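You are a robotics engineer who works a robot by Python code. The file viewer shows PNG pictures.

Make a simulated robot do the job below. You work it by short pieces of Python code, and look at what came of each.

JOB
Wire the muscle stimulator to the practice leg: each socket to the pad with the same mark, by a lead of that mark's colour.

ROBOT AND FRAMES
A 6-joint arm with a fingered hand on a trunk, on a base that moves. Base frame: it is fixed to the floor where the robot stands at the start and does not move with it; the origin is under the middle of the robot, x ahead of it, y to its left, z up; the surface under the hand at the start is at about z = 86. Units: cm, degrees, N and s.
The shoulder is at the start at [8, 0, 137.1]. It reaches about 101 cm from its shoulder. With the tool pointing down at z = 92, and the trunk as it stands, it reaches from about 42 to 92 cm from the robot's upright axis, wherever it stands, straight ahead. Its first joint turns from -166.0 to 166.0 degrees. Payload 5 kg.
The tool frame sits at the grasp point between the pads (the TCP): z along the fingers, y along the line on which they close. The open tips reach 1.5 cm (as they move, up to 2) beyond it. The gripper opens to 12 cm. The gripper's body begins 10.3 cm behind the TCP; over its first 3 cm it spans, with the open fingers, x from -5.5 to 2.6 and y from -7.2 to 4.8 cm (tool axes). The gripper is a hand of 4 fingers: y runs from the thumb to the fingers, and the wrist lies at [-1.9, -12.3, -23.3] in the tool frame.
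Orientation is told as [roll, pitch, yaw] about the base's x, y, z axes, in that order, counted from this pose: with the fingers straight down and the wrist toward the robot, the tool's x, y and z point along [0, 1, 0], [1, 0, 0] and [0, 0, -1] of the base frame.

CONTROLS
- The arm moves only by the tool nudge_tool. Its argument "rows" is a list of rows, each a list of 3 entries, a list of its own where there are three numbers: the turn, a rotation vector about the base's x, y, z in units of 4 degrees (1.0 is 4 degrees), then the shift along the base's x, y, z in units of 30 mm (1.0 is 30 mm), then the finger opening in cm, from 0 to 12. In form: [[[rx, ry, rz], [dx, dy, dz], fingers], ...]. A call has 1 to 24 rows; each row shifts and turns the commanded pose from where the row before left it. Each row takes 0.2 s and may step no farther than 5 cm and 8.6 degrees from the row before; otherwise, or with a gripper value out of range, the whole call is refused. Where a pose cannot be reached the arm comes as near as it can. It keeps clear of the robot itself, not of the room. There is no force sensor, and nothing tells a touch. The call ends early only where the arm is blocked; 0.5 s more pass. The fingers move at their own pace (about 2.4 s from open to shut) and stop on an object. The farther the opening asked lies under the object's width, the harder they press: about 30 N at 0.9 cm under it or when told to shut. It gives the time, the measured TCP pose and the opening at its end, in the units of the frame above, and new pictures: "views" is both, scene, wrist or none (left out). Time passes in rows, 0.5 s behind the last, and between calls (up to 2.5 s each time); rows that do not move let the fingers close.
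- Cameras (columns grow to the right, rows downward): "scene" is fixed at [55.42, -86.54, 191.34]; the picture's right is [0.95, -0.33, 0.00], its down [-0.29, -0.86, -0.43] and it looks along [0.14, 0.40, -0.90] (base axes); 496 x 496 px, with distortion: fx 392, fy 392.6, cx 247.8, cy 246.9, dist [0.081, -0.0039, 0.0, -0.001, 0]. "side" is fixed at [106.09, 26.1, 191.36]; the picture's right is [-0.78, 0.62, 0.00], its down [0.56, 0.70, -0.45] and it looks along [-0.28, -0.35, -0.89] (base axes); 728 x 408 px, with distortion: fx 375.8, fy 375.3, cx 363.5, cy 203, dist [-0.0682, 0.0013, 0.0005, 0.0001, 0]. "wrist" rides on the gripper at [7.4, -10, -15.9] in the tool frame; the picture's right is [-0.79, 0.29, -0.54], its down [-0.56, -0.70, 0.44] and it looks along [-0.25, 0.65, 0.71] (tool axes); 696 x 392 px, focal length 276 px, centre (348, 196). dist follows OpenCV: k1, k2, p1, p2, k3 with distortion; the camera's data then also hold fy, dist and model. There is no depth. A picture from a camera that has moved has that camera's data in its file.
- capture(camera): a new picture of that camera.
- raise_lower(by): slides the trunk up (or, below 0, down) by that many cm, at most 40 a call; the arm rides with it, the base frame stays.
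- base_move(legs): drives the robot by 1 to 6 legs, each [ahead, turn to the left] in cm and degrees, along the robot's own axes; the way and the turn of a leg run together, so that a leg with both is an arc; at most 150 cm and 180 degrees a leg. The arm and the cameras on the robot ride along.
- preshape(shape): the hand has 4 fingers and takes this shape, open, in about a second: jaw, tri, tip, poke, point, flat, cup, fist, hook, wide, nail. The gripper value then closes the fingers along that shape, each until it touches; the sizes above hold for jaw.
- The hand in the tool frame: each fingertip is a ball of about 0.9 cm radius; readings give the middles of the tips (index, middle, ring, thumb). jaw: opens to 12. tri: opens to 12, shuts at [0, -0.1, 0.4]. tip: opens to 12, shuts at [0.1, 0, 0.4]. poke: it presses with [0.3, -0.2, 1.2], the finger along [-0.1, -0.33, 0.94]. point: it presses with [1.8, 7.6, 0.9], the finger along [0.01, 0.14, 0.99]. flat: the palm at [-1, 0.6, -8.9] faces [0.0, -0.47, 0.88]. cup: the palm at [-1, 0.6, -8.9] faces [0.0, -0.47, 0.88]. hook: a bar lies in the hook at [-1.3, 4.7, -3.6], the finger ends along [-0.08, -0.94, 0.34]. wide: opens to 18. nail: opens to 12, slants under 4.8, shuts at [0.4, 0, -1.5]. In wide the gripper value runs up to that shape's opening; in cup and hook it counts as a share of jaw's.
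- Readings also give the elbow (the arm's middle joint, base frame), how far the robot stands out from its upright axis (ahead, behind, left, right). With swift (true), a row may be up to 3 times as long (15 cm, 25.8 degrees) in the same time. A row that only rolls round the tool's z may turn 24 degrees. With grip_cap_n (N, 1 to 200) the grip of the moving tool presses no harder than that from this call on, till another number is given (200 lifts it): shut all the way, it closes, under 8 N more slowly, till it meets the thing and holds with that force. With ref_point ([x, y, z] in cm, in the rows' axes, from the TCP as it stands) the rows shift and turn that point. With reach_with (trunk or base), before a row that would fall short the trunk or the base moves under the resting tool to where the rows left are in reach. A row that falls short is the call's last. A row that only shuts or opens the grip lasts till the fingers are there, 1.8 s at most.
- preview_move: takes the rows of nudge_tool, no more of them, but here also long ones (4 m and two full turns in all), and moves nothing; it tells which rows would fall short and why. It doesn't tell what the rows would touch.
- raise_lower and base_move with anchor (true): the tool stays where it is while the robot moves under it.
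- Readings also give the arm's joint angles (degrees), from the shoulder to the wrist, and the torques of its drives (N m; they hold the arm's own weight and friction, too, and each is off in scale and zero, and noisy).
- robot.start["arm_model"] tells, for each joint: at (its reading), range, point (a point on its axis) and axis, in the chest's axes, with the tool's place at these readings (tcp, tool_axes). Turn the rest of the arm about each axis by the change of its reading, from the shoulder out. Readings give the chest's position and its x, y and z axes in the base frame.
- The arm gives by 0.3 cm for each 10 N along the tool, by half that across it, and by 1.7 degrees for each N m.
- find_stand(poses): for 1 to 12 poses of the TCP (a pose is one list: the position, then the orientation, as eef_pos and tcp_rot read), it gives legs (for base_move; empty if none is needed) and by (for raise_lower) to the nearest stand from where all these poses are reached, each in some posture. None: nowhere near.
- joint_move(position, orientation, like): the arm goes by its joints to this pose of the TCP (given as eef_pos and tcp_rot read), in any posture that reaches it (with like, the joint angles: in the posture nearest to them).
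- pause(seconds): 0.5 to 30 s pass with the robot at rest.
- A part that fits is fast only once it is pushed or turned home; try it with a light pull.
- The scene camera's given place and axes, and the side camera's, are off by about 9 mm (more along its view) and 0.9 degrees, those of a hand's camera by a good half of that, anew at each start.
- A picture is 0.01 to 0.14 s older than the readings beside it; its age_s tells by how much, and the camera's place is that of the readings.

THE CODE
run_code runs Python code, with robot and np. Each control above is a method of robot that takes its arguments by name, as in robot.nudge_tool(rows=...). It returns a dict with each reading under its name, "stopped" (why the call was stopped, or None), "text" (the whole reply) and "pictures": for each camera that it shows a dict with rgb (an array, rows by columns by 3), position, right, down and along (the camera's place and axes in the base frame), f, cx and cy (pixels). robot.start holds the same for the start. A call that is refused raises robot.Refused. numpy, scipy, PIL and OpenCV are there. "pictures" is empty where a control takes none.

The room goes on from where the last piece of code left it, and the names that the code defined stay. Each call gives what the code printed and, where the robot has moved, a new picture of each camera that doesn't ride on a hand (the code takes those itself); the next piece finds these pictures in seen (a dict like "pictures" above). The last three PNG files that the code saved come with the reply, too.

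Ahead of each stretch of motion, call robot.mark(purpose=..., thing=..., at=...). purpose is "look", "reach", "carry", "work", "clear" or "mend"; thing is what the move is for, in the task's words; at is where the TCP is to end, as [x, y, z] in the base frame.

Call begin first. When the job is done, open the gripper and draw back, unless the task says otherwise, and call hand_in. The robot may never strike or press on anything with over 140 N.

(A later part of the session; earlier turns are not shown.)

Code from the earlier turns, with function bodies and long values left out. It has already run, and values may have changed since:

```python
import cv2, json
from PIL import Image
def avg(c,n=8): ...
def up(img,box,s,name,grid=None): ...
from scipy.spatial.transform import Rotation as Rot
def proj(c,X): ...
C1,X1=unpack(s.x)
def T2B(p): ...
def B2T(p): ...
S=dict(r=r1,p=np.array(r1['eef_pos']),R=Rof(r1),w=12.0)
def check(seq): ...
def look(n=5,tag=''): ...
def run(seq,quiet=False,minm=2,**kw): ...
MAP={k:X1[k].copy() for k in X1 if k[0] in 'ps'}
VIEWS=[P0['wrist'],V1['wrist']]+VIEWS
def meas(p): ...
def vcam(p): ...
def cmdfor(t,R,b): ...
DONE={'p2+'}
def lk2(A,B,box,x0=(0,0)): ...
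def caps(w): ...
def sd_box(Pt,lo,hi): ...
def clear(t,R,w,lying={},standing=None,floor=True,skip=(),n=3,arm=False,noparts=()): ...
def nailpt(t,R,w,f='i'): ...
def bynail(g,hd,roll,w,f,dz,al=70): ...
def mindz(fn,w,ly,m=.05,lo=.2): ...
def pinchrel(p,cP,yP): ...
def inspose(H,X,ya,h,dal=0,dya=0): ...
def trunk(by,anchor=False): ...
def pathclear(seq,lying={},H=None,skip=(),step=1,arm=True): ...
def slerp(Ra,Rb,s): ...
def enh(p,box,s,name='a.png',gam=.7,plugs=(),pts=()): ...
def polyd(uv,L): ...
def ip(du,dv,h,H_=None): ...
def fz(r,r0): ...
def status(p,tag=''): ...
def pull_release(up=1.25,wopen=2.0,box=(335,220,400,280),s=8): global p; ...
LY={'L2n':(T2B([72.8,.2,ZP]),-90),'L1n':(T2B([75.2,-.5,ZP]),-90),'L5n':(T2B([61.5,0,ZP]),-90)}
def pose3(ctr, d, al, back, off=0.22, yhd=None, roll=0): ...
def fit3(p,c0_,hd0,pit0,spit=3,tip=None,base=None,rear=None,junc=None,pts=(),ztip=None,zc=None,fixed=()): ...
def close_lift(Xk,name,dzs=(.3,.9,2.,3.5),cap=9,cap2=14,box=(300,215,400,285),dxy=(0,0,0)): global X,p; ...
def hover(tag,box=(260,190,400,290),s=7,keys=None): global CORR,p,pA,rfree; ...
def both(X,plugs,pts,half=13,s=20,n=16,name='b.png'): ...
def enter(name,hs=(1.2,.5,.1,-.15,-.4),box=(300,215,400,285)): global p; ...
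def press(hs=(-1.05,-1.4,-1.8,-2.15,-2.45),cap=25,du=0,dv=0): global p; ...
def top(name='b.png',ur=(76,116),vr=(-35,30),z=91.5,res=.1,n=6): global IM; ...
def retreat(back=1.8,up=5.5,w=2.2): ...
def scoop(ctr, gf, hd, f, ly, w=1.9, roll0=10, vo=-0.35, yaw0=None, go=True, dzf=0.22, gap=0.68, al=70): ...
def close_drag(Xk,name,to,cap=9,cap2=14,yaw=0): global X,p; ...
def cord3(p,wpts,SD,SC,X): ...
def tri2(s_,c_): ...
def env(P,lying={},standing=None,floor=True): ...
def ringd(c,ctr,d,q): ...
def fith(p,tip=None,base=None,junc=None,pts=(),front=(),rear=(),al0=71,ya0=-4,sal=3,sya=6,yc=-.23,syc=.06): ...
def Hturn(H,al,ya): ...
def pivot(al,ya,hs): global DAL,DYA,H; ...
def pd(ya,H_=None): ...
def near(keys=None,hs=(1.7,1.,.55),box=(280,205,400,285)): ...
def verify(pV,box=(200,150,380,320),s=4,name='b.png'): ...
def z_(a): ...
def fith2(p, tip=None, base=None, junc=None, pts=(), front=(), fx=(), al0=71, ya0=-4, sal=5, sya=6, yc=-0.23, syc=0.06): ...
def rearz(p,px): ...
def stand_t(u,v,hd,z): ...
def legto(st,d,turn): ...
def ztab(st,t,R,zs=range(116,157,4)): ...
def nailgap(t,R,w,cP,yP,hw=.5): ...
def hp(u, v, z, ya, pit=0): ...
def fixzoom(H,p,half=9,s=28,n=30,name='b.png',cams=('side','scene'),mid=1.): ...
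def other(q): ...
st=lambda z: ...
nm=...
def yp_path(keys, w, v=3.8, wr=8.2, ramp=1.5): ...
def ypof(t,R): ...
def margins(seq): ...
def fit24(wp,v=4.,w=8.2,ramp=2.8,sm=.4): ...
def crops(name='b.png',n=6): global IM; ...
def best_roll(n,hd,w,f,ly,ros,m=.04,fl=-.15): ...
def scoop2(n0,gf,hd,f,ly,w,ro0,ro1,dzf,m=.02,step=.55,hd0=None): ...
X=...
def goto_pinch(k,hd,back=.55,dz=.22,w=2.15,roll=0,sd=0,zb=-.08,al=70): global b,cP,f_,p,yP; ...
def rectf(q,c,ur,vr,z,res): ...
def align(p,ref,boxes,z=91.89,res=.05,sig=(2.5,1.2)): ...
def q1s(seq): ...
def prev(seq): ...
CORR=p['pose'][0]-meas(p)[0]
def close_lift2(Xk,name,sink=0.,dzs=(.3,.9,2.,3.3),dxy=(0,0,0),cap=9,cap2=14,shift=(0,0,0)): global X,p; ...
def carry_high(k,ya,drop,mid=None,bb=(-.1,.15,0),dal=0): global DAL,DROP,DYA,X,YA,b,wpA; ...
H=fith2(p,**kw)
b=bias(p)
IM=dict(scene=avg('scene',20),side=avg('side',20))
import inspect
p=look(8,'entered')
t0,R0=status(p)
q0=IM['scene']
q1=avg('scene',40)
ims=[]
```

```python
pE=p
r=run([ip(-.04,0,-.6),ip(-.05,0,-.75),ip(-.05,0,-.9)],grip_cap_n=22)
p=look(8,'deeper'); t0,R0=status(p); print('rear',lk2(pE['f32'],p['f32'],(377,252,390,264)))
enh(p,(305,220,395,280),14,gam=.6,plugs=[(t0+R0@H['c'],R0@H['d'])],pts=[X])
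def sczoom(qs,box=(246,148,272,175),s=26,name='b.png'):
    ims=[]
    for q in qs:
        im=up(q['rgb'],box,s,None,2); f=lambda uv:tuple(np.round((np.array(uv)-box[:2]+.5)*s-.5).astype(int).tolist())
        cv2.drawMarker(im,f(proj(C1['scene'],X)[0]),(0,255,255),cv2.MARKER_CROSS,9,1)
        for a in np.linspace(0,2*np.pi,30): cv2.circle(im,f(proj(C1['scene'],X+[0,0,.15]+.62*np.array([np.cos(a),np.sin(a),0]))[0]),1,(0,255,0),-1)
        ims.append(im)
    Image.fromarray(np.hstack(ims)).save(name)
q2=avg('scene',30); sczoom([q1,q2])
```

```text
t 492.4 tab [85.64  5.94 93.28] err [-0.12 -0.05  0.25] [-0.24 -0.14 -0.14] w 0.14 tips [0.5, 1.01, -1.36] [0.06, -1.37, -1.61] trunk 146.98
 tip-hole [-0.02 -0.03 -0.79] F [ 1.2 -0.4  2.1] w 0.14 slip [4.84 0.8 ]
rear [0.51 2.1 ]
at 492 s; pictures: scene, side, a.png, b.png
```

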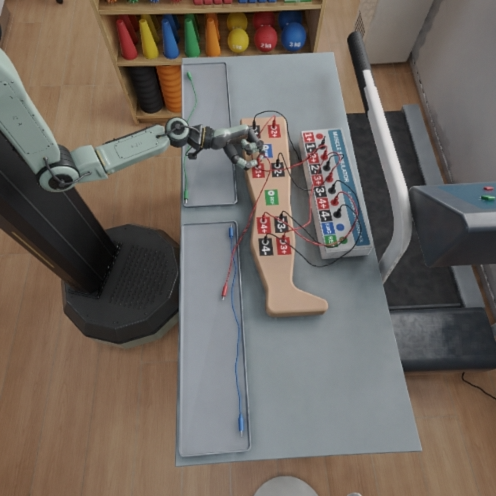

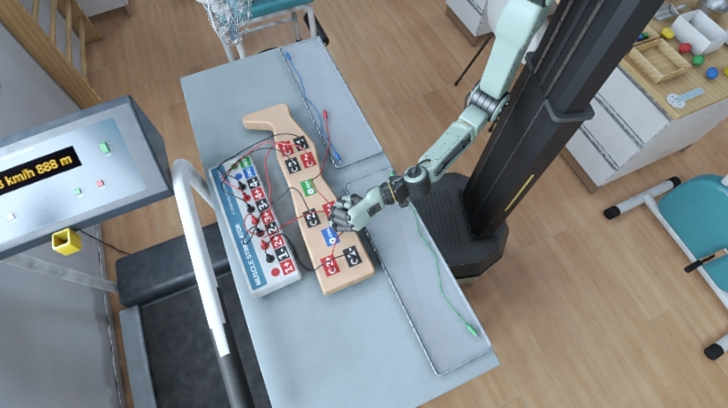

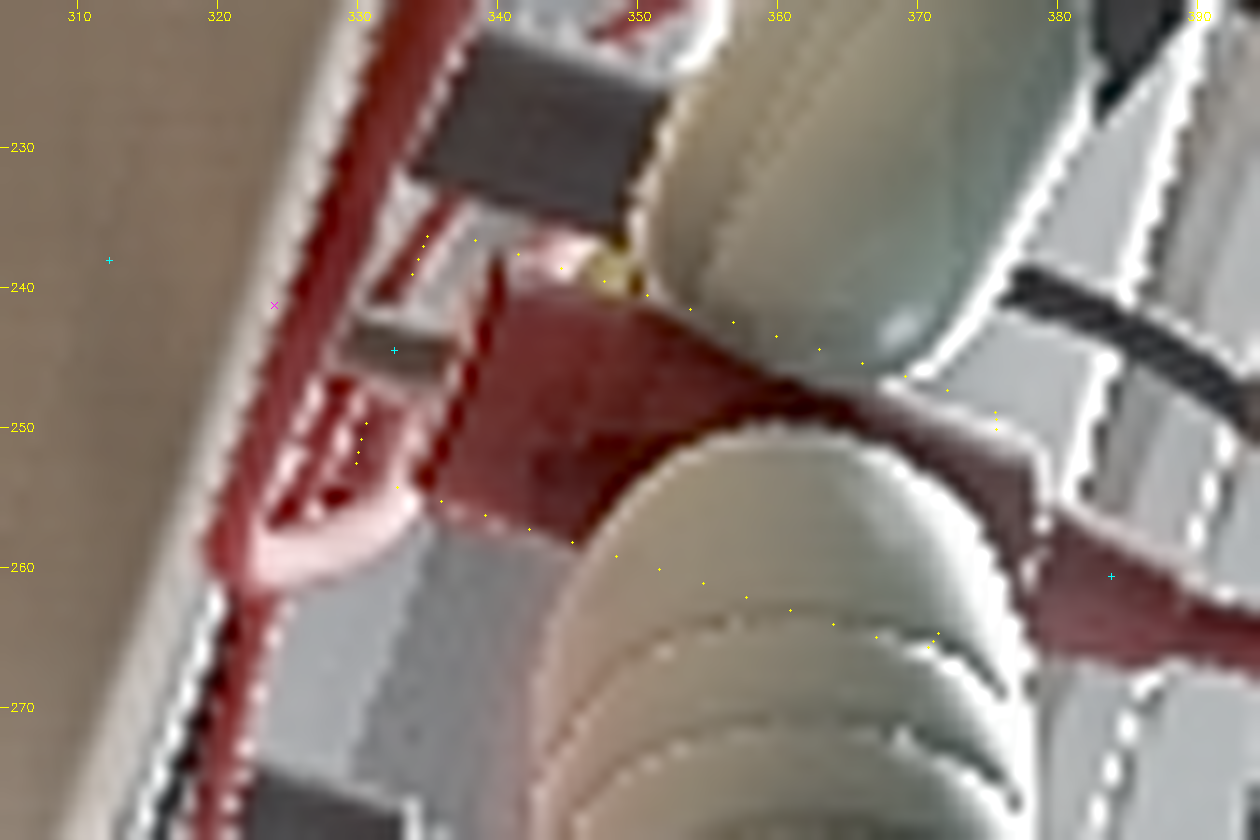

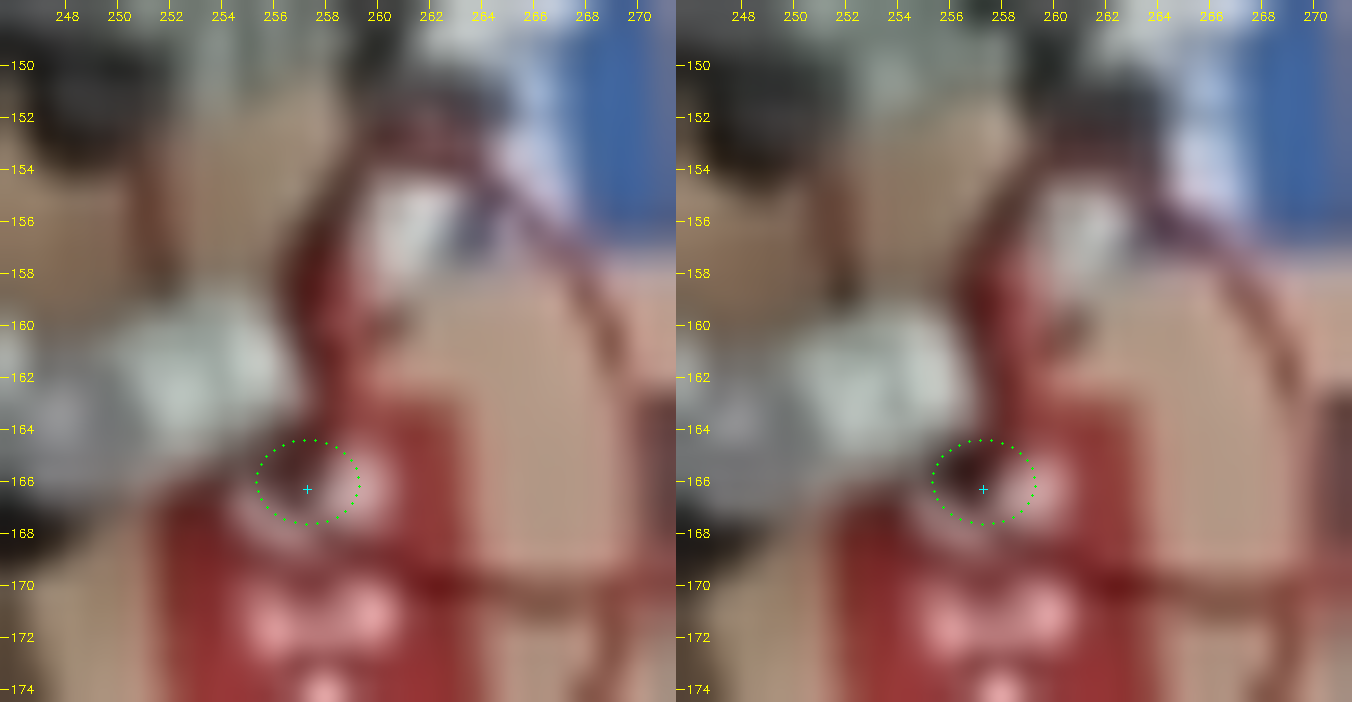

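```python
Image.fromarray(p['rgb']).resize((1392,784),Image.LANCZOS).save('a.png')
import matplotlib; matplotlib.use('Agg'); import matplotlib.pyplot as plt
cord=np.array([[91,22,95.3],[90,20.8,97.5],[87,17.3,97.8],[84.2,14.1,95.9],[82.9,12,94],[82.6,10.4,92.6],[83.1,8.2,91.5],[84.2,6.2,91.27],[85.7,5.1,91.27],[88,4.5,91.27]])
fig,axs=plt.subplots(2,3,figsize=(16,11))
for j,ya in enumerate((45,70,95)):
    t,R=inspose(H,X,ya,-.8); Q,r_,nm=caps(.3); P=np.array([B2T(x) for x in t+Q@R.T])
    print(ya,check([cmdfor(t,R,b)+(0.,)]),clear(*inspose(H,X,ya,-2.1),.5,LY,arm=True))
    for P_,rr,n in zip(P,r_,nm):
        if P_[2]-rr<97 and P_[0]>76:
            c='b' if n.startswith('th') else 'g' if n.startswith('i') else 'k'
            axs[0,j].add_patch(plt.Circle((-P_[1],P_[0]),rr,fill=False,color=c,lw=.5)); axs[1,j].add_patch(plt.Circle((-P_[1],P_[2]),rr,fill=False,color=c,lw=.5))
    axs[0,j].plot(-cord[:,1],cord[:,0],'r.-'); axs[1,j].plot(-cord[:,1],cord[:,2],'r.-')
    for a in axs[:,j]: a.set_aspect('equal'); a.grid(); a.set_xlim(-23,0)
    axs[0,j].set_ylim(75,93); axs[1,j].set_ylim(89,102)
print(set(nm))
plt.tight_layout(); plt.savefig('b.png',dpi=85); plt.close()
```

```text
Traceback (most recent call last):
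  File "code301", line 2, in <module>
    import matplotlib; matplotlib.use('Agg'); import matplotlib.pyplot as plt
    ^^^^^^^^^^^^^^^^^
ModuleNotFoundError: No module named 'matplotlib'
at 492 s; pictures: a.png
```

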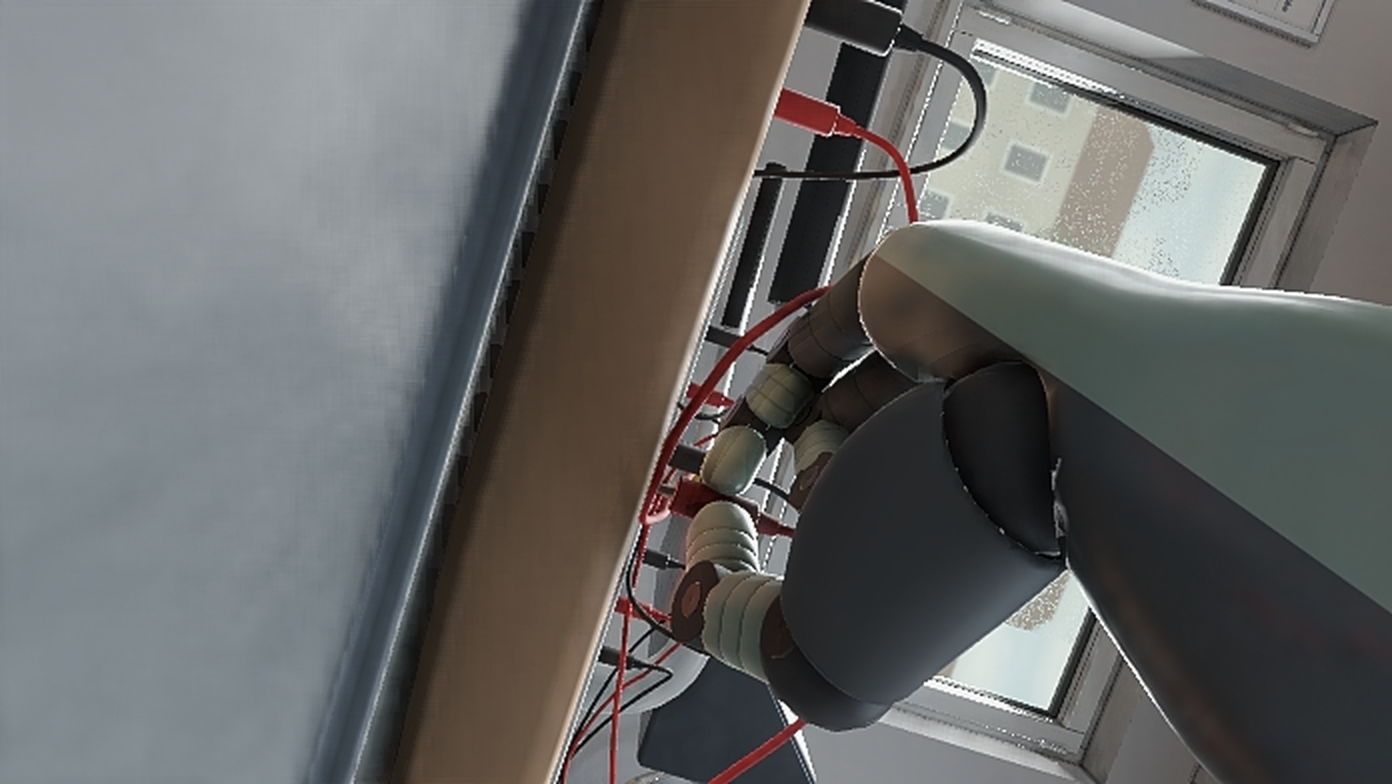

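```python
cord=np.array([[91,22,95.3],[90,20.8,97.5],[87,17.3,97.8],[84.2,14.1,95.9],[82.9,12,94],[82.6,10.4,92.6],[83.1,8.2,91.5],[84.2,6.2,91.27],[85.7,5.1,91.27],[88,4.5,91.27]])
def handplot(poses,cord,name='b.png',sc=20):
    cols=[]
    for t,R in poses:
        Q,r_,nm=caps(.3); P=np.array([B2T(x) for x in t+Q@R.T])
        A=np.full((18*sc,23*sc,3),255,np.uint8); B=np.full((13*sc,23*sc,3),255,np.uint8)
        fa=lambda x:(int((23-x[1])*sc),int((93-x[0])*sc)); fb=lambda x:(int((23-x[1])*sc),int((102-x[2])*sc))
        for v in range(0,23,5): cv2.putText(A,str(v),(int((23-v)*sc),12),0,.4,(0,0,0),1)
        for u in range(76,93,2): cv2.putText(A,str(u),(0,int((93-u)*sc)),0,.4,(0,0,0),1)
        for z in range(90,102,2): cv2.putText(B,str(z),(0,int((102-z)*sc)),0,.4,(0,0,0),1)
        cv2.line(B,fb([0,23,91.11]),fb([0,0,91.11]),(150,100,50),1)
        for P_,rr,n in zip(P,r_,nm):
            if P_[2]-rr<97 and P_[0]>76:
                c=(0,0,255) if n.startswith('th') else (0,150,0) if n.startswith('i') else (120,120,120)
                cv2.circle(A,fa(P_),int(rr*sc),c,1); cv2.circle(B,fb(P_),int(rr*sc),c,1)
        for a,b_ in zip(cord[:-1],cord[1:]): cv2.line(A,fa(a),fa(b_),(255,0,0),3); cv2.line(B,fb(a),fb(b_),(255,0,0),3)
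        cv2.circle(A,fa(B2T(X)),12,(255,0,255),2)
        cols.append(np.vstack([A,B]))
    Image.fromarray(np.hstack(cols)).save(name)
for ya in (45,70,95):
    t,R=inspose(H,X,ya,-.8); print(ya,check([cmdfor(t,R,b)+(0.,)]),clear(*inspose(H,X,ya,-2.1),.5,LY,arm=True))
handplot([inspose(H,X,ya,-.8) for ya in (45,70,95)],cord)
print(set(caps(.3)[2]))
cB=np.array([T2B(c) for c in cord]); print(proj(vcam(p),cB).round(0)*2); print(proj(C1['scene'],cB).round(1))
```

```text
45 (1, 'margin', np.float64(49.5), 'min|q6|', 32, 'maxstep', 0) [(0.14, 'leg', 'th1'), (1.38, 'table', 'cam'), (2.08, 'rimL', 'cam')]
70 (1, 'margin', np.float64(46.1), 'min|q6|', 18, 'maxstep', 0) [(0.14, 'leg', 'th1'), (1.33, 'L5n', 'cam'), (1.38, 'table', 'cam')]
95 (1, 'margin', np.float64(17.0), 'min|q6|', 56, 'maxstep', 0) [(0.14, 'leg', 'th1'), (1.17, 'rimL', 'cam'), (1.92, 'table', 'cam')]
{np.str_('palm'), np.str_('stalk'), np.str_('th1'), np.str_('wrist'), np.str_('thenar'), np.str_('idx1'), np.str_('cam'), np.str_('mid'), np.str_('ring'), np.str_('idx3'), np.str_('th2'), np.str_('idx2')}
[[866. 132.]
 [916. 170.]
 [924. 244.]
 [870. 308.]
 [798. 354.]
 [736. 392.]
 [674. 450.]
 [648. 500.]
 [640. 518.]
 [640. 514.]]
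[[273.6 117.8]
 [271.3 115.8]
 [262.7 124.2]
 [254.3 137.1]
 [250.6 146.8]
 [249.9 153.9]
 [252.  161.7]
 [255.9 167.2]
 [261.  169.8]
 [268.5 171. ]]
at 492 s; pictures: b.png
```

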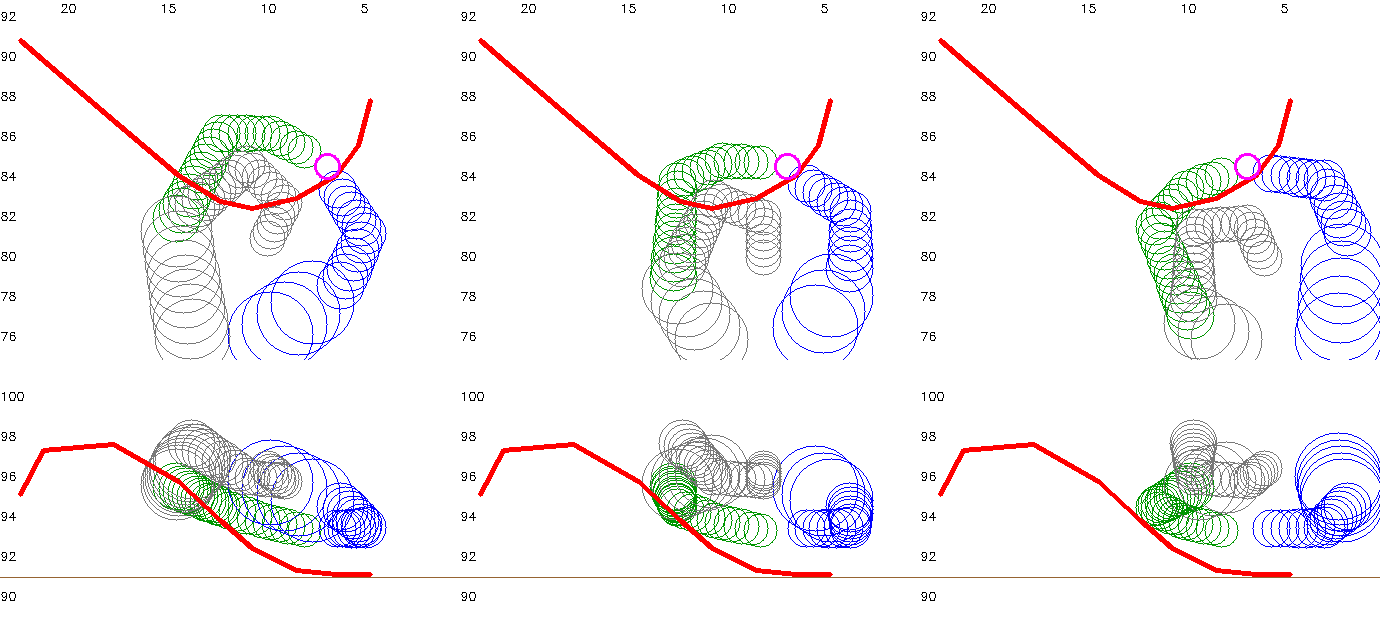

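```python
H0=dict(H); H=dict(H); H['c']=H['c']-.32*H['d']; H['tip']=H['tip']-.32*H['d']; H['back']-=.32
t0,R0=p['pose']; print('depth now',B2T(t0+R0@H['tip']-X))
seq=[]
for ya,h in zip(np.linspace(45,82,9)[1:],np.linspace(-.6,-.8,8)):
    YA=ya; seq.append(ip(-.03,0,h))
print(check(seq),margins(seq) if False else '',q1s(seq),clear(*inspose(H,X,YA,-1.9),.5,LY,arm=True))
print(prev(seq))
```

```text
depth now [-0.02 -0.03 -0.47]
(8, 'margin', np.float64(24.6), 'min|q6|', 12, 'maxstep', 39)  [-10, -11, -11, -12, -12, -12, -11, -10] [(0.02, 'leg', 'th1'), (1.2, 'rimL', 'cam'), (1.26, 'table', 'cam')]
every row is in reach
fingertips at the last pose, as now bent (base frame): [[83.7, -14.3, 93.0], [78.9, -13.9, 96.3], [78.7, -14.2, 98.7], [82.7, -16.4, 93.2]]
at 492 s; pictures: scene, side
```

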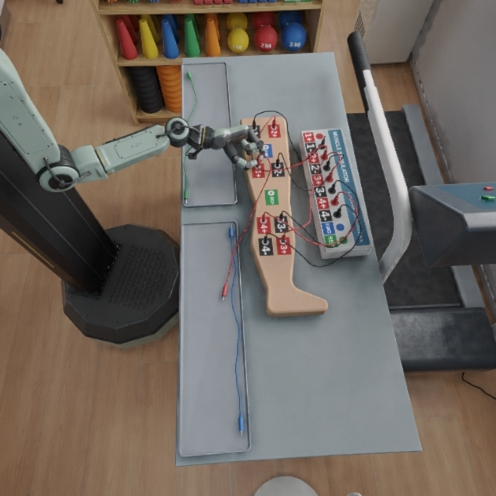

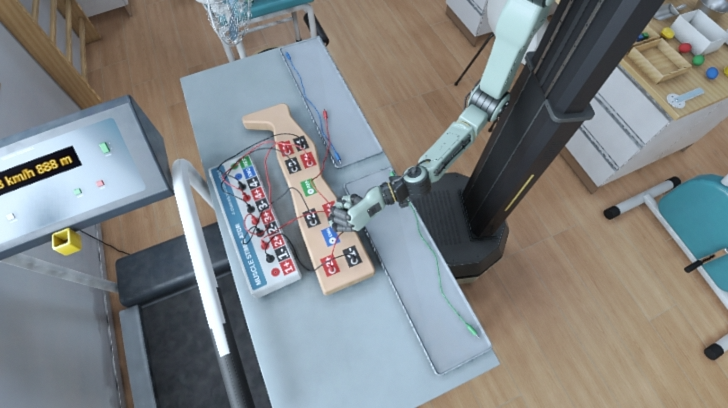

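```python
YA=45
def tp(u,v,h,ya):
    t,R=inspose(H,T2B([u,v,91.11]),ya,h); return cmdfor(t,R,b)+(0.,)
Xt=B2T(X); print(Xt)
keys=[(Xt[0]-.03,Xt[1],.1,45),(Xt[0]-.05,Xt[1],.9,45),(Xt[0]-.7,Xt[1],1.8,45),(82,6.8,2.3,44),(80,7.6,2.1,43),(78.7,9.0,1.4,42),(78.6,10.4,.7,41),(79.6,10.8,.4,40),(80.9,10.1,.35,39),(82.1,9,.35,38),(83.2,7.9,.35,38),(84,7.05,.35,38),(Xt[0]-.03,Xt[1],.4,38)]
seq=[tp(*k) for k in keys]
print(check(seq),q1s(seq))
ST={k:MAP[k] for k in DONE}
for k,s_ in zip(keys,seq): print(k,clear(s_[0],s_[1],.5,LY,arm=True))
handplot([(seq[i][0],seq[i][1]) for i in (6,9,12)],cord)
```

```text
[84.69  6.62 91.11]
(13, 'margin', np.float64(40.9), 'min|q6|', 32, 'maxstep', 4) [-8, -8, -9, -11, -13, -13, -11, -9, -8, -7, -6, -6, -6]
(np.float64(84.65717859686288), np.float64(6.622595470608205), 0.1, 45) [(1.85, 'leg', 'th1'), (3.13, 'table', 'cam'), (3.49, 'rimL', 'cam')]
(np.float64(84.63717859686288), np.float64(6.622595470608205), 0.9, 45) [(2.65, 'leg', 'th1'), (3.92, 'p2-', 'idx1'), (3.93, 'table', 'cam')]
(np.float64(83.98717859686288), np.float64(6.622595470608205), 1.8, 45) [(3.55, 'leg', 'th1'), (4.74, 'p2-', 'idx1'), (4.76, 'rimL', 'cam')]
(82, 6.8, 2.3, 44) [(4.09, 'leg', 'idx1'), (4.64, 'rimL', 'cam'), (5.33, 'table', 'cam')]
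(80, 7.6, 2.1, 43) [(3.89, 'leg', 'idx1'), (4.3, 'rimL', 'cam'), (5.14, 'table', 'cam')]
(78.7, 9.0, 1.4, 42) [(3.32, 'leg', 'idx1'), (3.77, 'rimL', 'cam'), (4.63, 'table', 'cam')]
(78.6, 10.4, 0.7, 41) [(2.67, 'leg', 'idx1'), (3.1, 'rimL', 'cam'), (3.96, 'table', 'cam')]
(79.6, 10.8, 0.4, 40) [(2.19, 'leg', 'idx1'), (2.6, 'rimL', 'cam'), (3.45, 'table', 'cam')]
(80.9, 10.1, 0.35, 39) [(2.14, 'leg', 'idx1'), (2.61, 'rimL', 'cam'), (3.38, 'table', 'cam')]
(82.1, 9, 0.35, 38) [(2.14, 'leg', 'idx1'), (3.01, 'rimL', 'cam'), (3.38, 'table', 'cam')]
(83.2, 7.9, 0.35, 38) [(2.12, 'leg', 'th1'), (3.38, 'table', 'cam'), (3.4, 'rimL', 'cam')]
(84, 7.05, 0.35, 38) [(2.1, 'leg', 'th1'), (3.38, 'table', 'cam'), (3.76, 'rimL', 'cam')]
(np.float64(84.65717859686288), np.float64(6.622595470608205), 0.4, 38) [(2.15, 'leg', 'th1'), (3.43, 'table', 'cam'), (3.44, 'p2-', 'idx1')]
at 492 s; pictures: b.png
```

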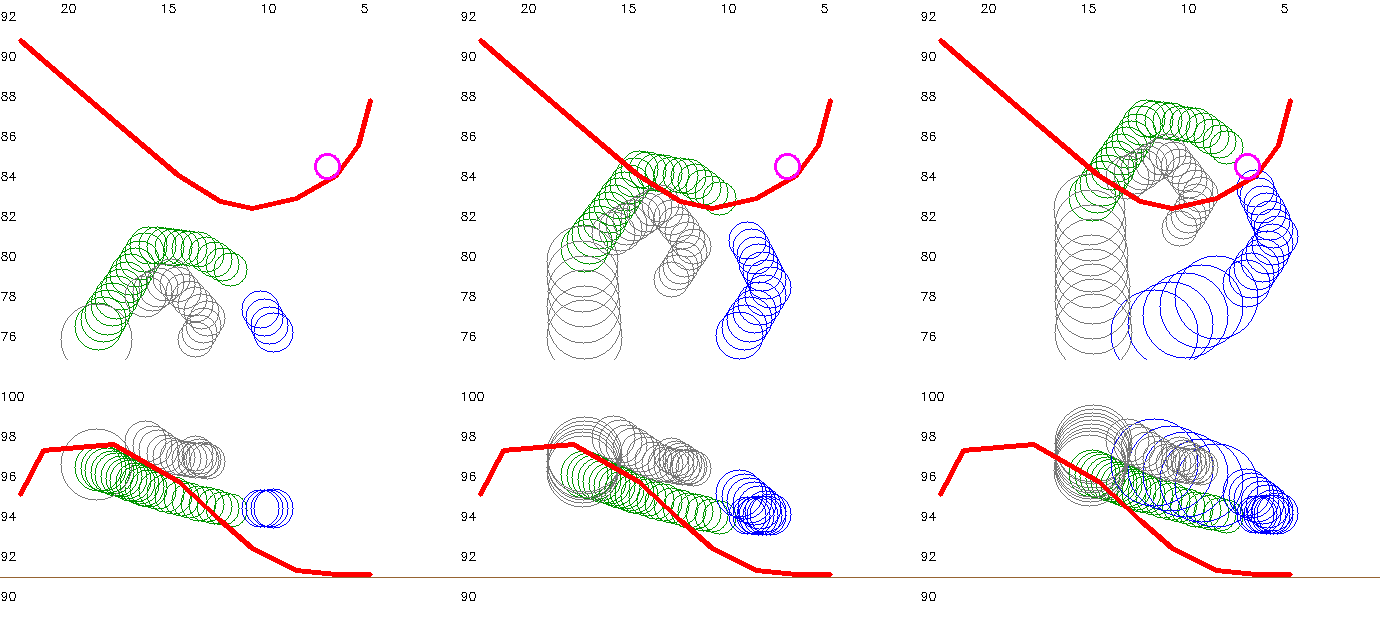

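```python
keys=[(Xt[0]-.03,Xt[1],.1,45),(Xt[0]-.05,Xt[1],.9,45),(Xt[0]-.7,Xt[1],1.9,45),(82,6.8,2.5,45),(80,7.8,2.3,44),(78.9,9.6,1.7,44),(78.8,11.5,.9,43),(79.4,12.6,.4,42)]
seq=[tp(*k) for k in keys]; print(check(seq),q1s(seq),pathclear(seq,LY) if False else '')
robot.mark(purpose='mend',thing='red cord lying over pad 1+',at=[float(x) for x in inspose(H,X,38,.4)[0]])
r=run(seq,grip_cap_n=16)
p=look(8,'standoff'); t0,R0=meas(p); t0=t0+CORR; p['pose']=(t0,R0)
enh(p,(260,120,460,300),5,gam=.6,plugs=[(t0+R0@H['c'],R0@H['d'])],pts=[X]+[T2B(c) for c in cord])
top('b.png',ur=(76,98),vr=(-6,28),z=91.4,res=.045,n=20)
```

```text
(8, 'margin', np.float64(40.4), 'min|q6|', 32, 'maxstep', 5) [-8, -8, -9, -12, -13, -13, -11, -9] 
t 494.6 tab [80.38 11.89 94.29] err [-0.11 -0.02  0.27] [-0.18 -0.34  0.15] w 0.08 tips [0.45, 0.94, -1.37] [0.2, -1.43, -1.59] trunk 146.98
at 495 s; pictures: scene, side, a.png, b.png
```

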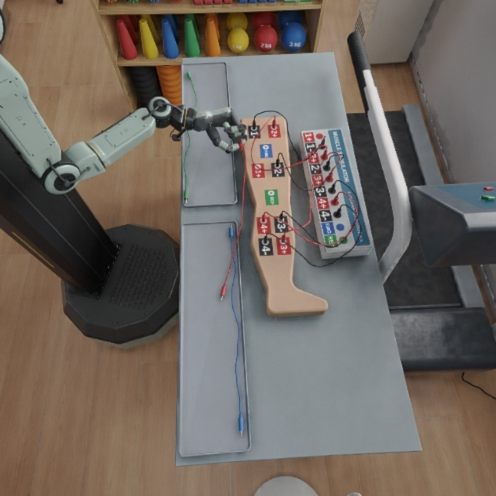

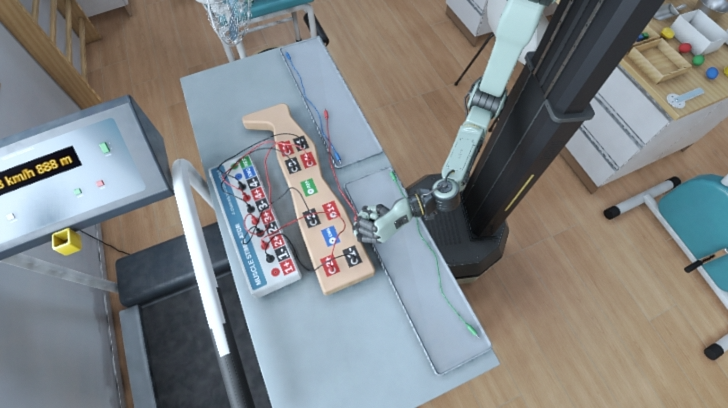

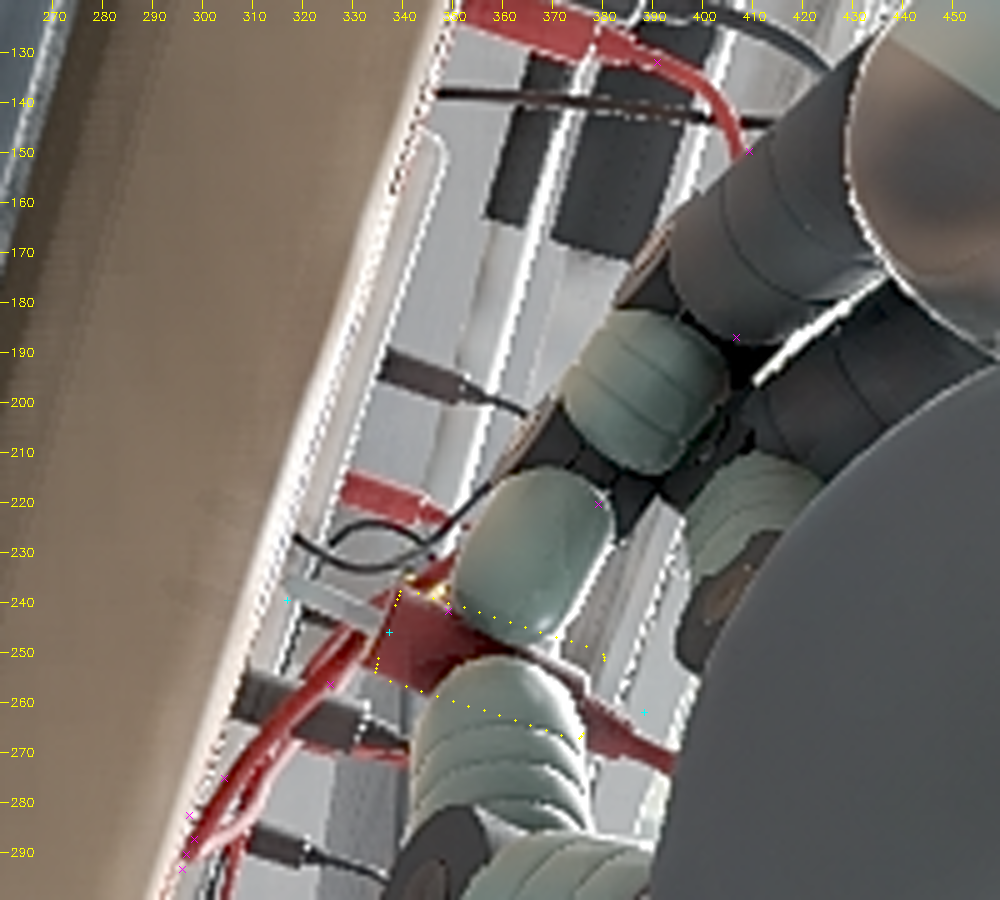

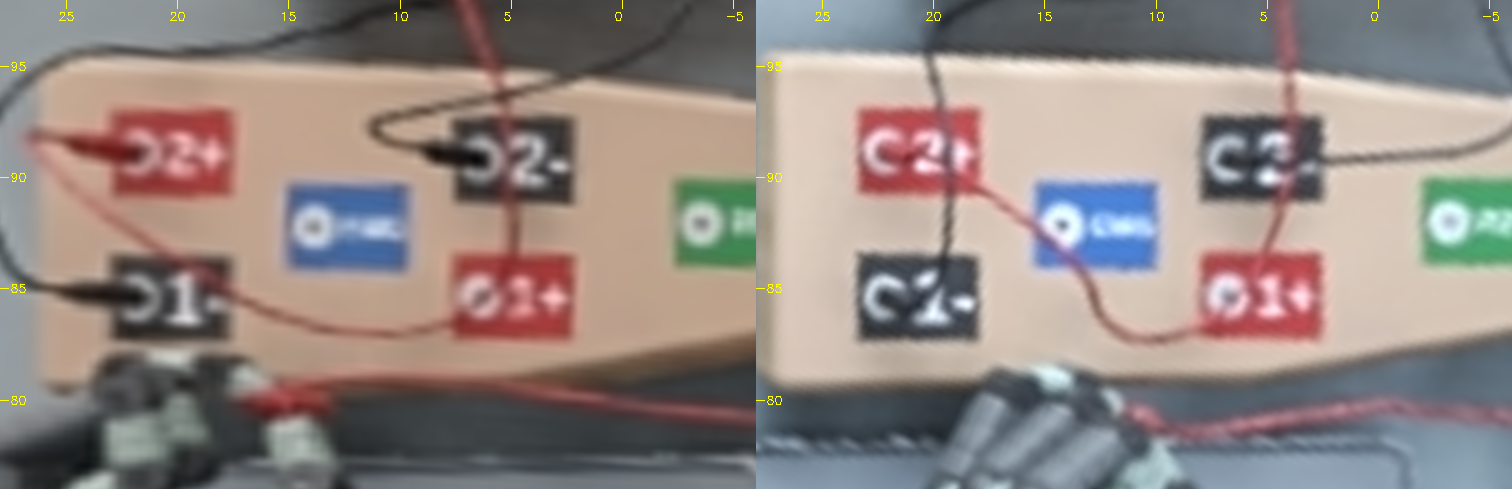

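```python
p=look(16,'standoff2'); t0,R0=meas(p); t0=t0+CORR; p['pose']=(t0,R0)
enh(p,(310,225,400,285),14,gam=.6,plugs=[(t0+R0@H['c'],R0@H['d'])])
fixzoom(H,p,half=11,s=28)
print(p['r']['fingertips'])
```

```text
[[0.45, 0.94, -1.37], [-1.14, -0.24, -7.08], [-3.32, -0.42, -7.77], [0.2, -1.43, -1.59]]
at 495 s; pictures: a.png, b.png
```

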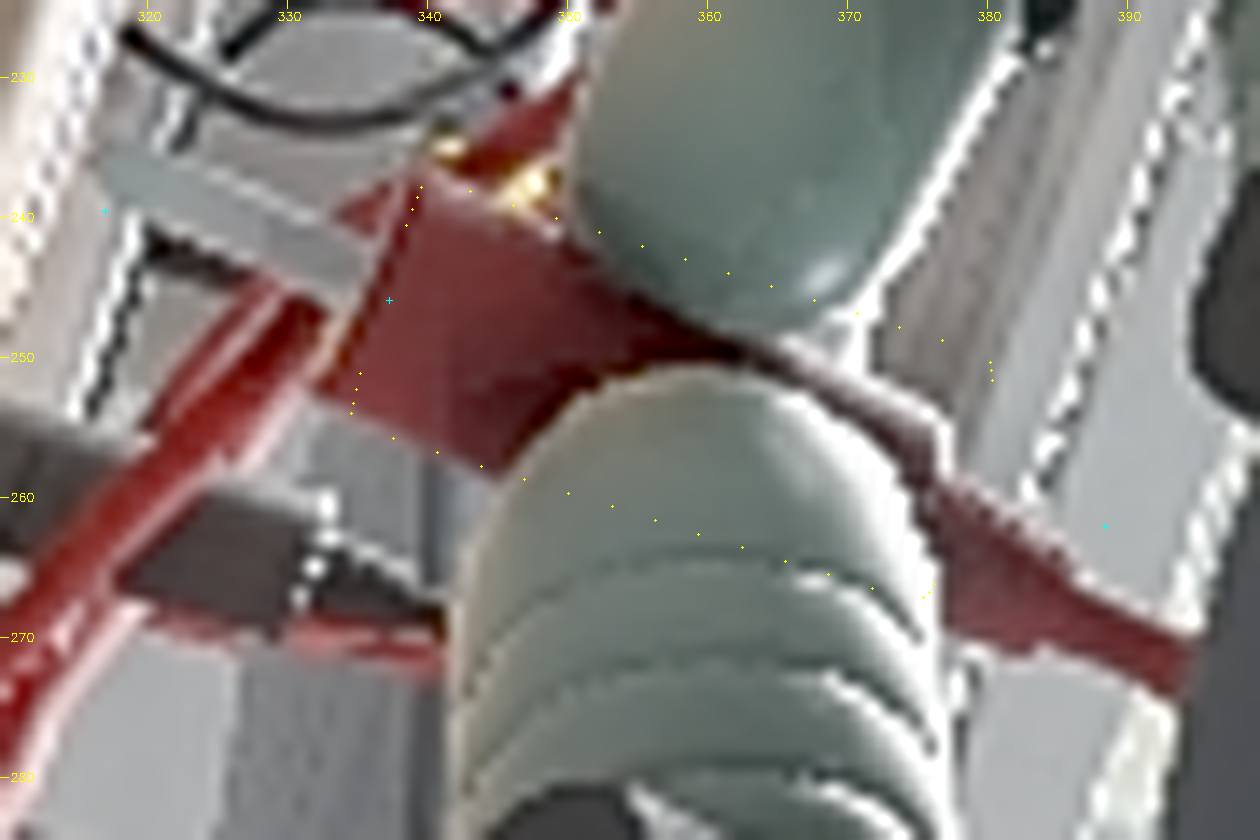

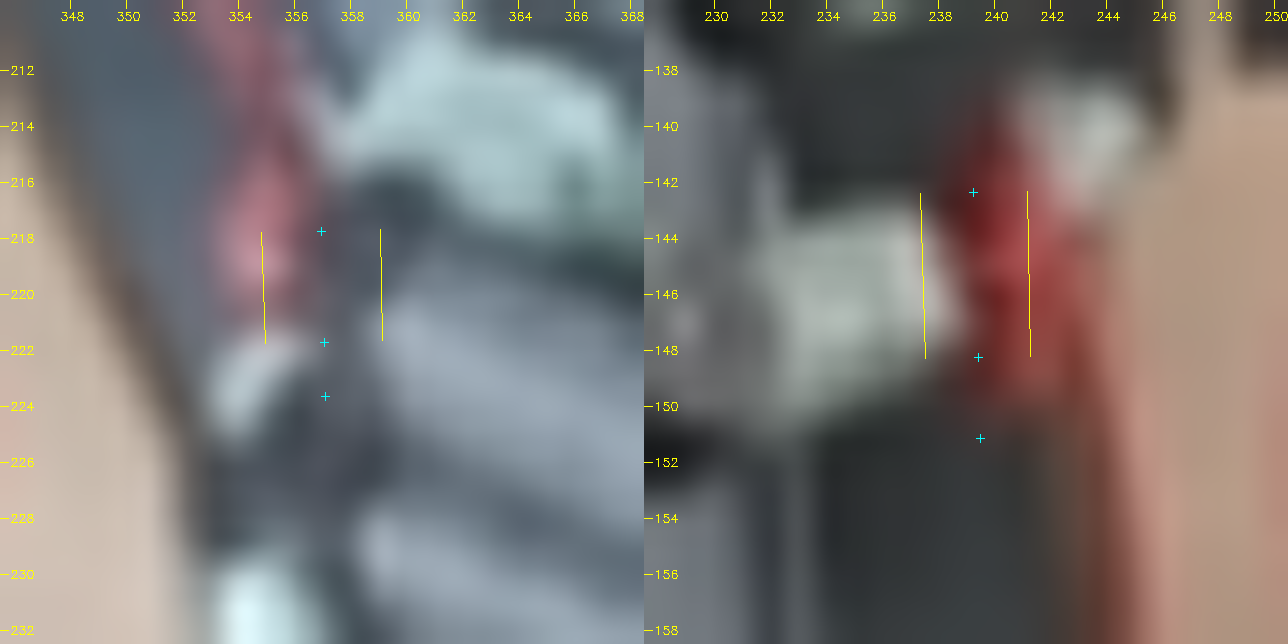

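```python
H1=fith2(p,tip=(316.4,236.1),base=(335.7,244.9),junc=(385.5,268.2),pts=[(341,238.3),(348,241.2),(372,252.3),(376,254.3),(334,253.2),(339,255.6),(344,258.0)],yc=-.3,syc=.1,al0=72,sal=8,sya=15,fx=[('scene',-.8,0,240.4,.3),('scene',1.0,0,241.0,.4),('side',-1.3,0,354.8,.3)])
enh(p,(310,225,400,285),14,gam=.6,plugs=[(t0+R0@H1['c'],R0@H1['d'])])
fixzoom(H1,p,half=11,s=28)
```

```text
in hand [ 0.26 -0.16 -0.58 71.15  3.01] sd [0.04 0.04 0.07 3.62 2.23] tip [ 2.86 -0.01  0.31] worst 3.0 back 0.17 off 0.94 tip-hole [-4.58  5.9   0.41] dir [ 0.09  0.11 -0.99] [-2.4 -1.1 -0.  -0.3  2.4  2.4  2.4 -3.  -0.8  1.9 -0.3  0.  -0.1  0.6  0.3  1.6  1.4 -0.1  0.5]
at 495 s; pictures: a.png, b.png
```

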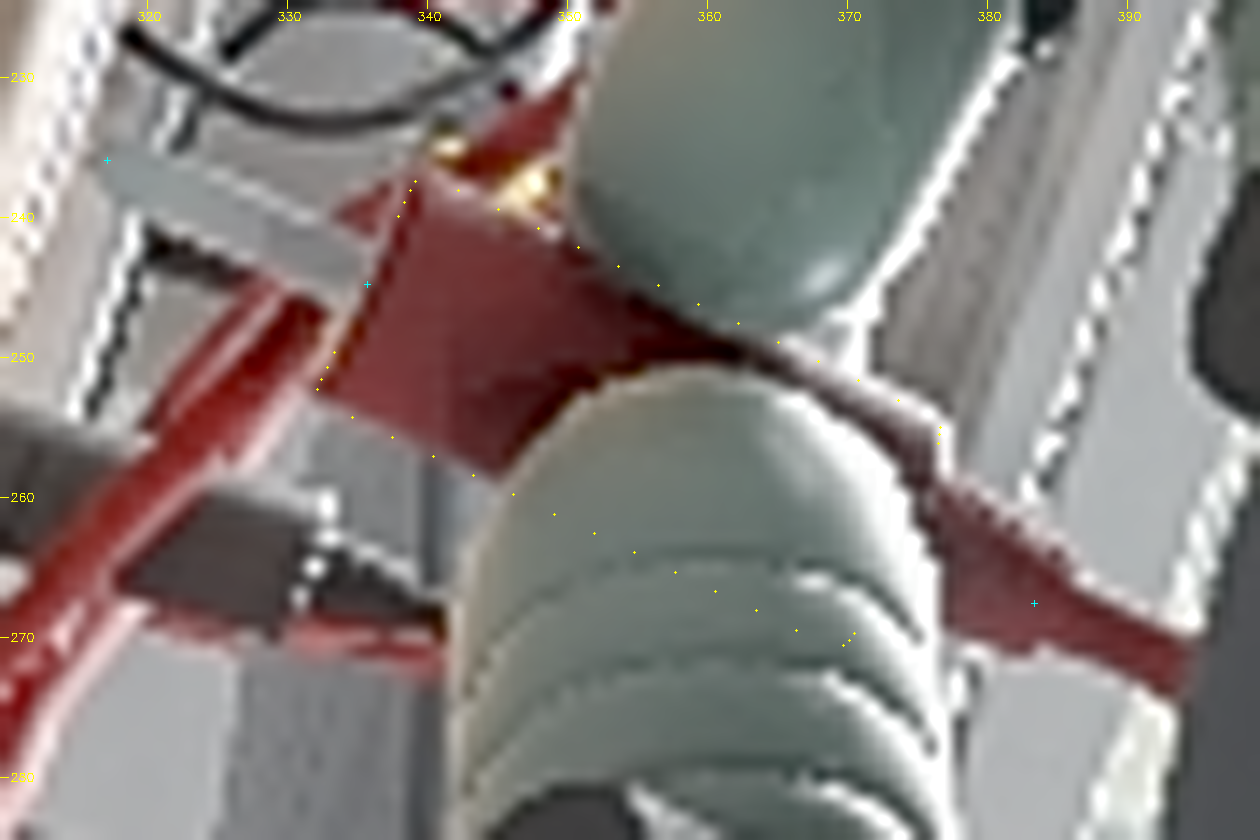

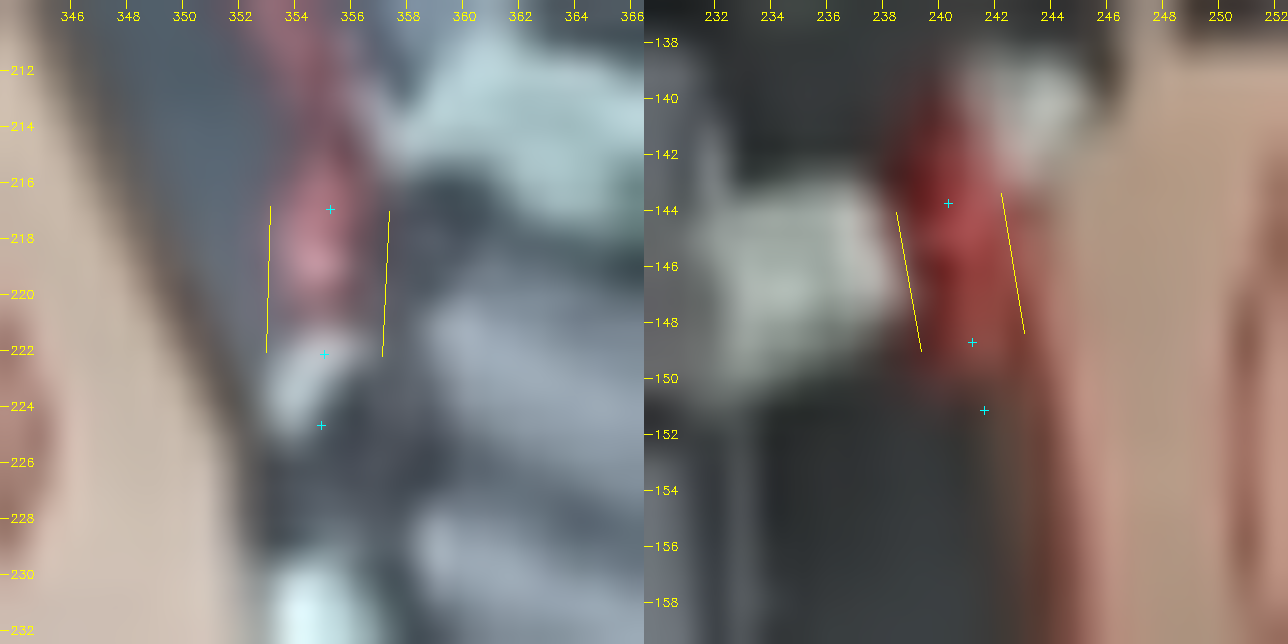

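```python
H=H1; pS=p
cur=B2T(t0+R0@H['tip']); print(cur, ypof(S['R']))
keys=[(80.9,12.6,.4,42),(82.0,12.1,.38,41),(83.1,11.0,.35,40),(83.9,9.5,.35,39),(84.4,8.0,.35,38),(Xt[0]-.05,7.0,.38,38),(Xt[0]-.03,Xt[1],.4,38)]
seq=[tp(*k) for k in keys]
# blend the roll in over the first rows
R_s=S['R']; 
for i,f in ((0,.35),(1,.7)):
    Rb=Rot.from_rotvec(f*Rot.from_matrix(seq[i][1]@R_s.T).as_rotvec()).as_matrix()@R_s
    tipw=seq[i][0]+seq[i][1]@H['tip']; seq[i]=(tipw-Rb@H['tip'],Rb,0.)
print(check(seq),q1s(seq))
for k,s_ in zip(keys,seq): print(k,clear(s_[0],s_[1],.5,LY,arm=True))
print(clear(*inspose(H,X,38,-1.9),.5,LY,arm=True))
YA=38
r=run(seq,grip_cap_n=9)
p=look(8,'swept'); t0,R0=meas(p); t0=t0+CORR; p['pose']=(t0,R0); print('tip-hole',B2T(t0+R0@H['tip']-X),lk2(pS['f32'],p['f32'],(334,238,344,252)),lk2(pS['f32'],p['f32'],(378,258,392,272)))
enh(p,(295,215,400,285),12,gam=.6,plugs=[(t0+R0@H['c'],R0@H['d'])],pts=[X])
fixzoom(H,p,half=14,s=24)
```

```text
Traceback (most recent call last):
  File "code308", line 2, in <module>
    cur=B2T(t0+R0@H['tip']); print(cur, ypof(S['R']))
                                        ~~~~^^^^^^^^
TypeError: ypof() missing 1 required positional argument: 'R'
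at 495 s; pictures: none, as the robot has not moved
```

```python
keys=[(80.9,12.6,.4,42),(82.0,12.1,.38,41),(83.1,11.0,.35,40),(83.9,9.5,.35,39),(84.4,8.0,.35,38),(Xt[0]-.05,7.0,.38,38),(Xt[0]-.03,Xt[1],.4,38)]
seq=[tp(*k) for k in keys]
R_s=S['R']; 
for i,f in ((0,.35),(1,.7)):
    Rb=Rot.from_rotvec(f*Rot.from_matrix(seq[i][1]@R_s.T).as_rotvec()).as_matrix()@R_s
    tipw=seq[i][0]+seq[i][1]@H['tip']; seq[i]=(tipw-Rb@H['tip'],Rb,0.)
print(check(seq),q1s(seq))
cl=[clear(s_[0],s_[1],.5,LY,arm=True) for s_ in seq]; print([c[0] for c in cl])
print(clear(*inspose(H,X,38,-1.9),.5,LY,arm=True))
assert min(c[0][0] for c in cl)>.8
YA=38
r=run(seq,grip_cap_n=9)
p=look(8,'swept'); t0,R0=meas(p); t0=t0+CORR; p['pose']=(t0,R0); print('tip-hole',B2T(t0+R0@H['tip']-X),lk2(pS['f32'],p['f32'],(334,238,344,252)),lk2(pS['f32'],p['f32'],(378,258,392,272)))
enh(p,(295,215,400,285),12,gam=.6,plugs=[(t0+R0@H['c'],R0@H['d'])],pts=[X])
fixzoom(H,p,half=14,s=24)
```

```text
(7, 'margin', np.float64(48.0), 'min|q6|', 48, 'maxstep', 5) [-7, -5, -4, -3, -3, -4, -4]
[(2.21, 'leg', 'idx1'), (2.12, 'leg', 'idx1'), (2.04, 'leg', 'idx1'), (2.04, 'leg', 'idx1'), (2.04, 'leg', 'idx1'), (2.07, 'leg', 'idx1'), (2.09, 'leg', 'idx1')]
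[(-0.02, 'leg', 'idx1'), (2.47, 'table', 'cam'), (3.09, 'rimL', 'cam')]
t 496.2 tab [85.3   6.04 94.2 ] err [ 0.01 -0.16  0.09] [0.09 0.15 0.36] w 0.0 tips [0.51, 0.89, -1.29] [0.22, -1.36, -1.43] trunk 146.97
tip-hole [ 0.07 -0.19  0.34] [-0.18 -0.28] [-1.07 -1.34]
at 496 s; pictures: scene, side, a.png, b.png
```

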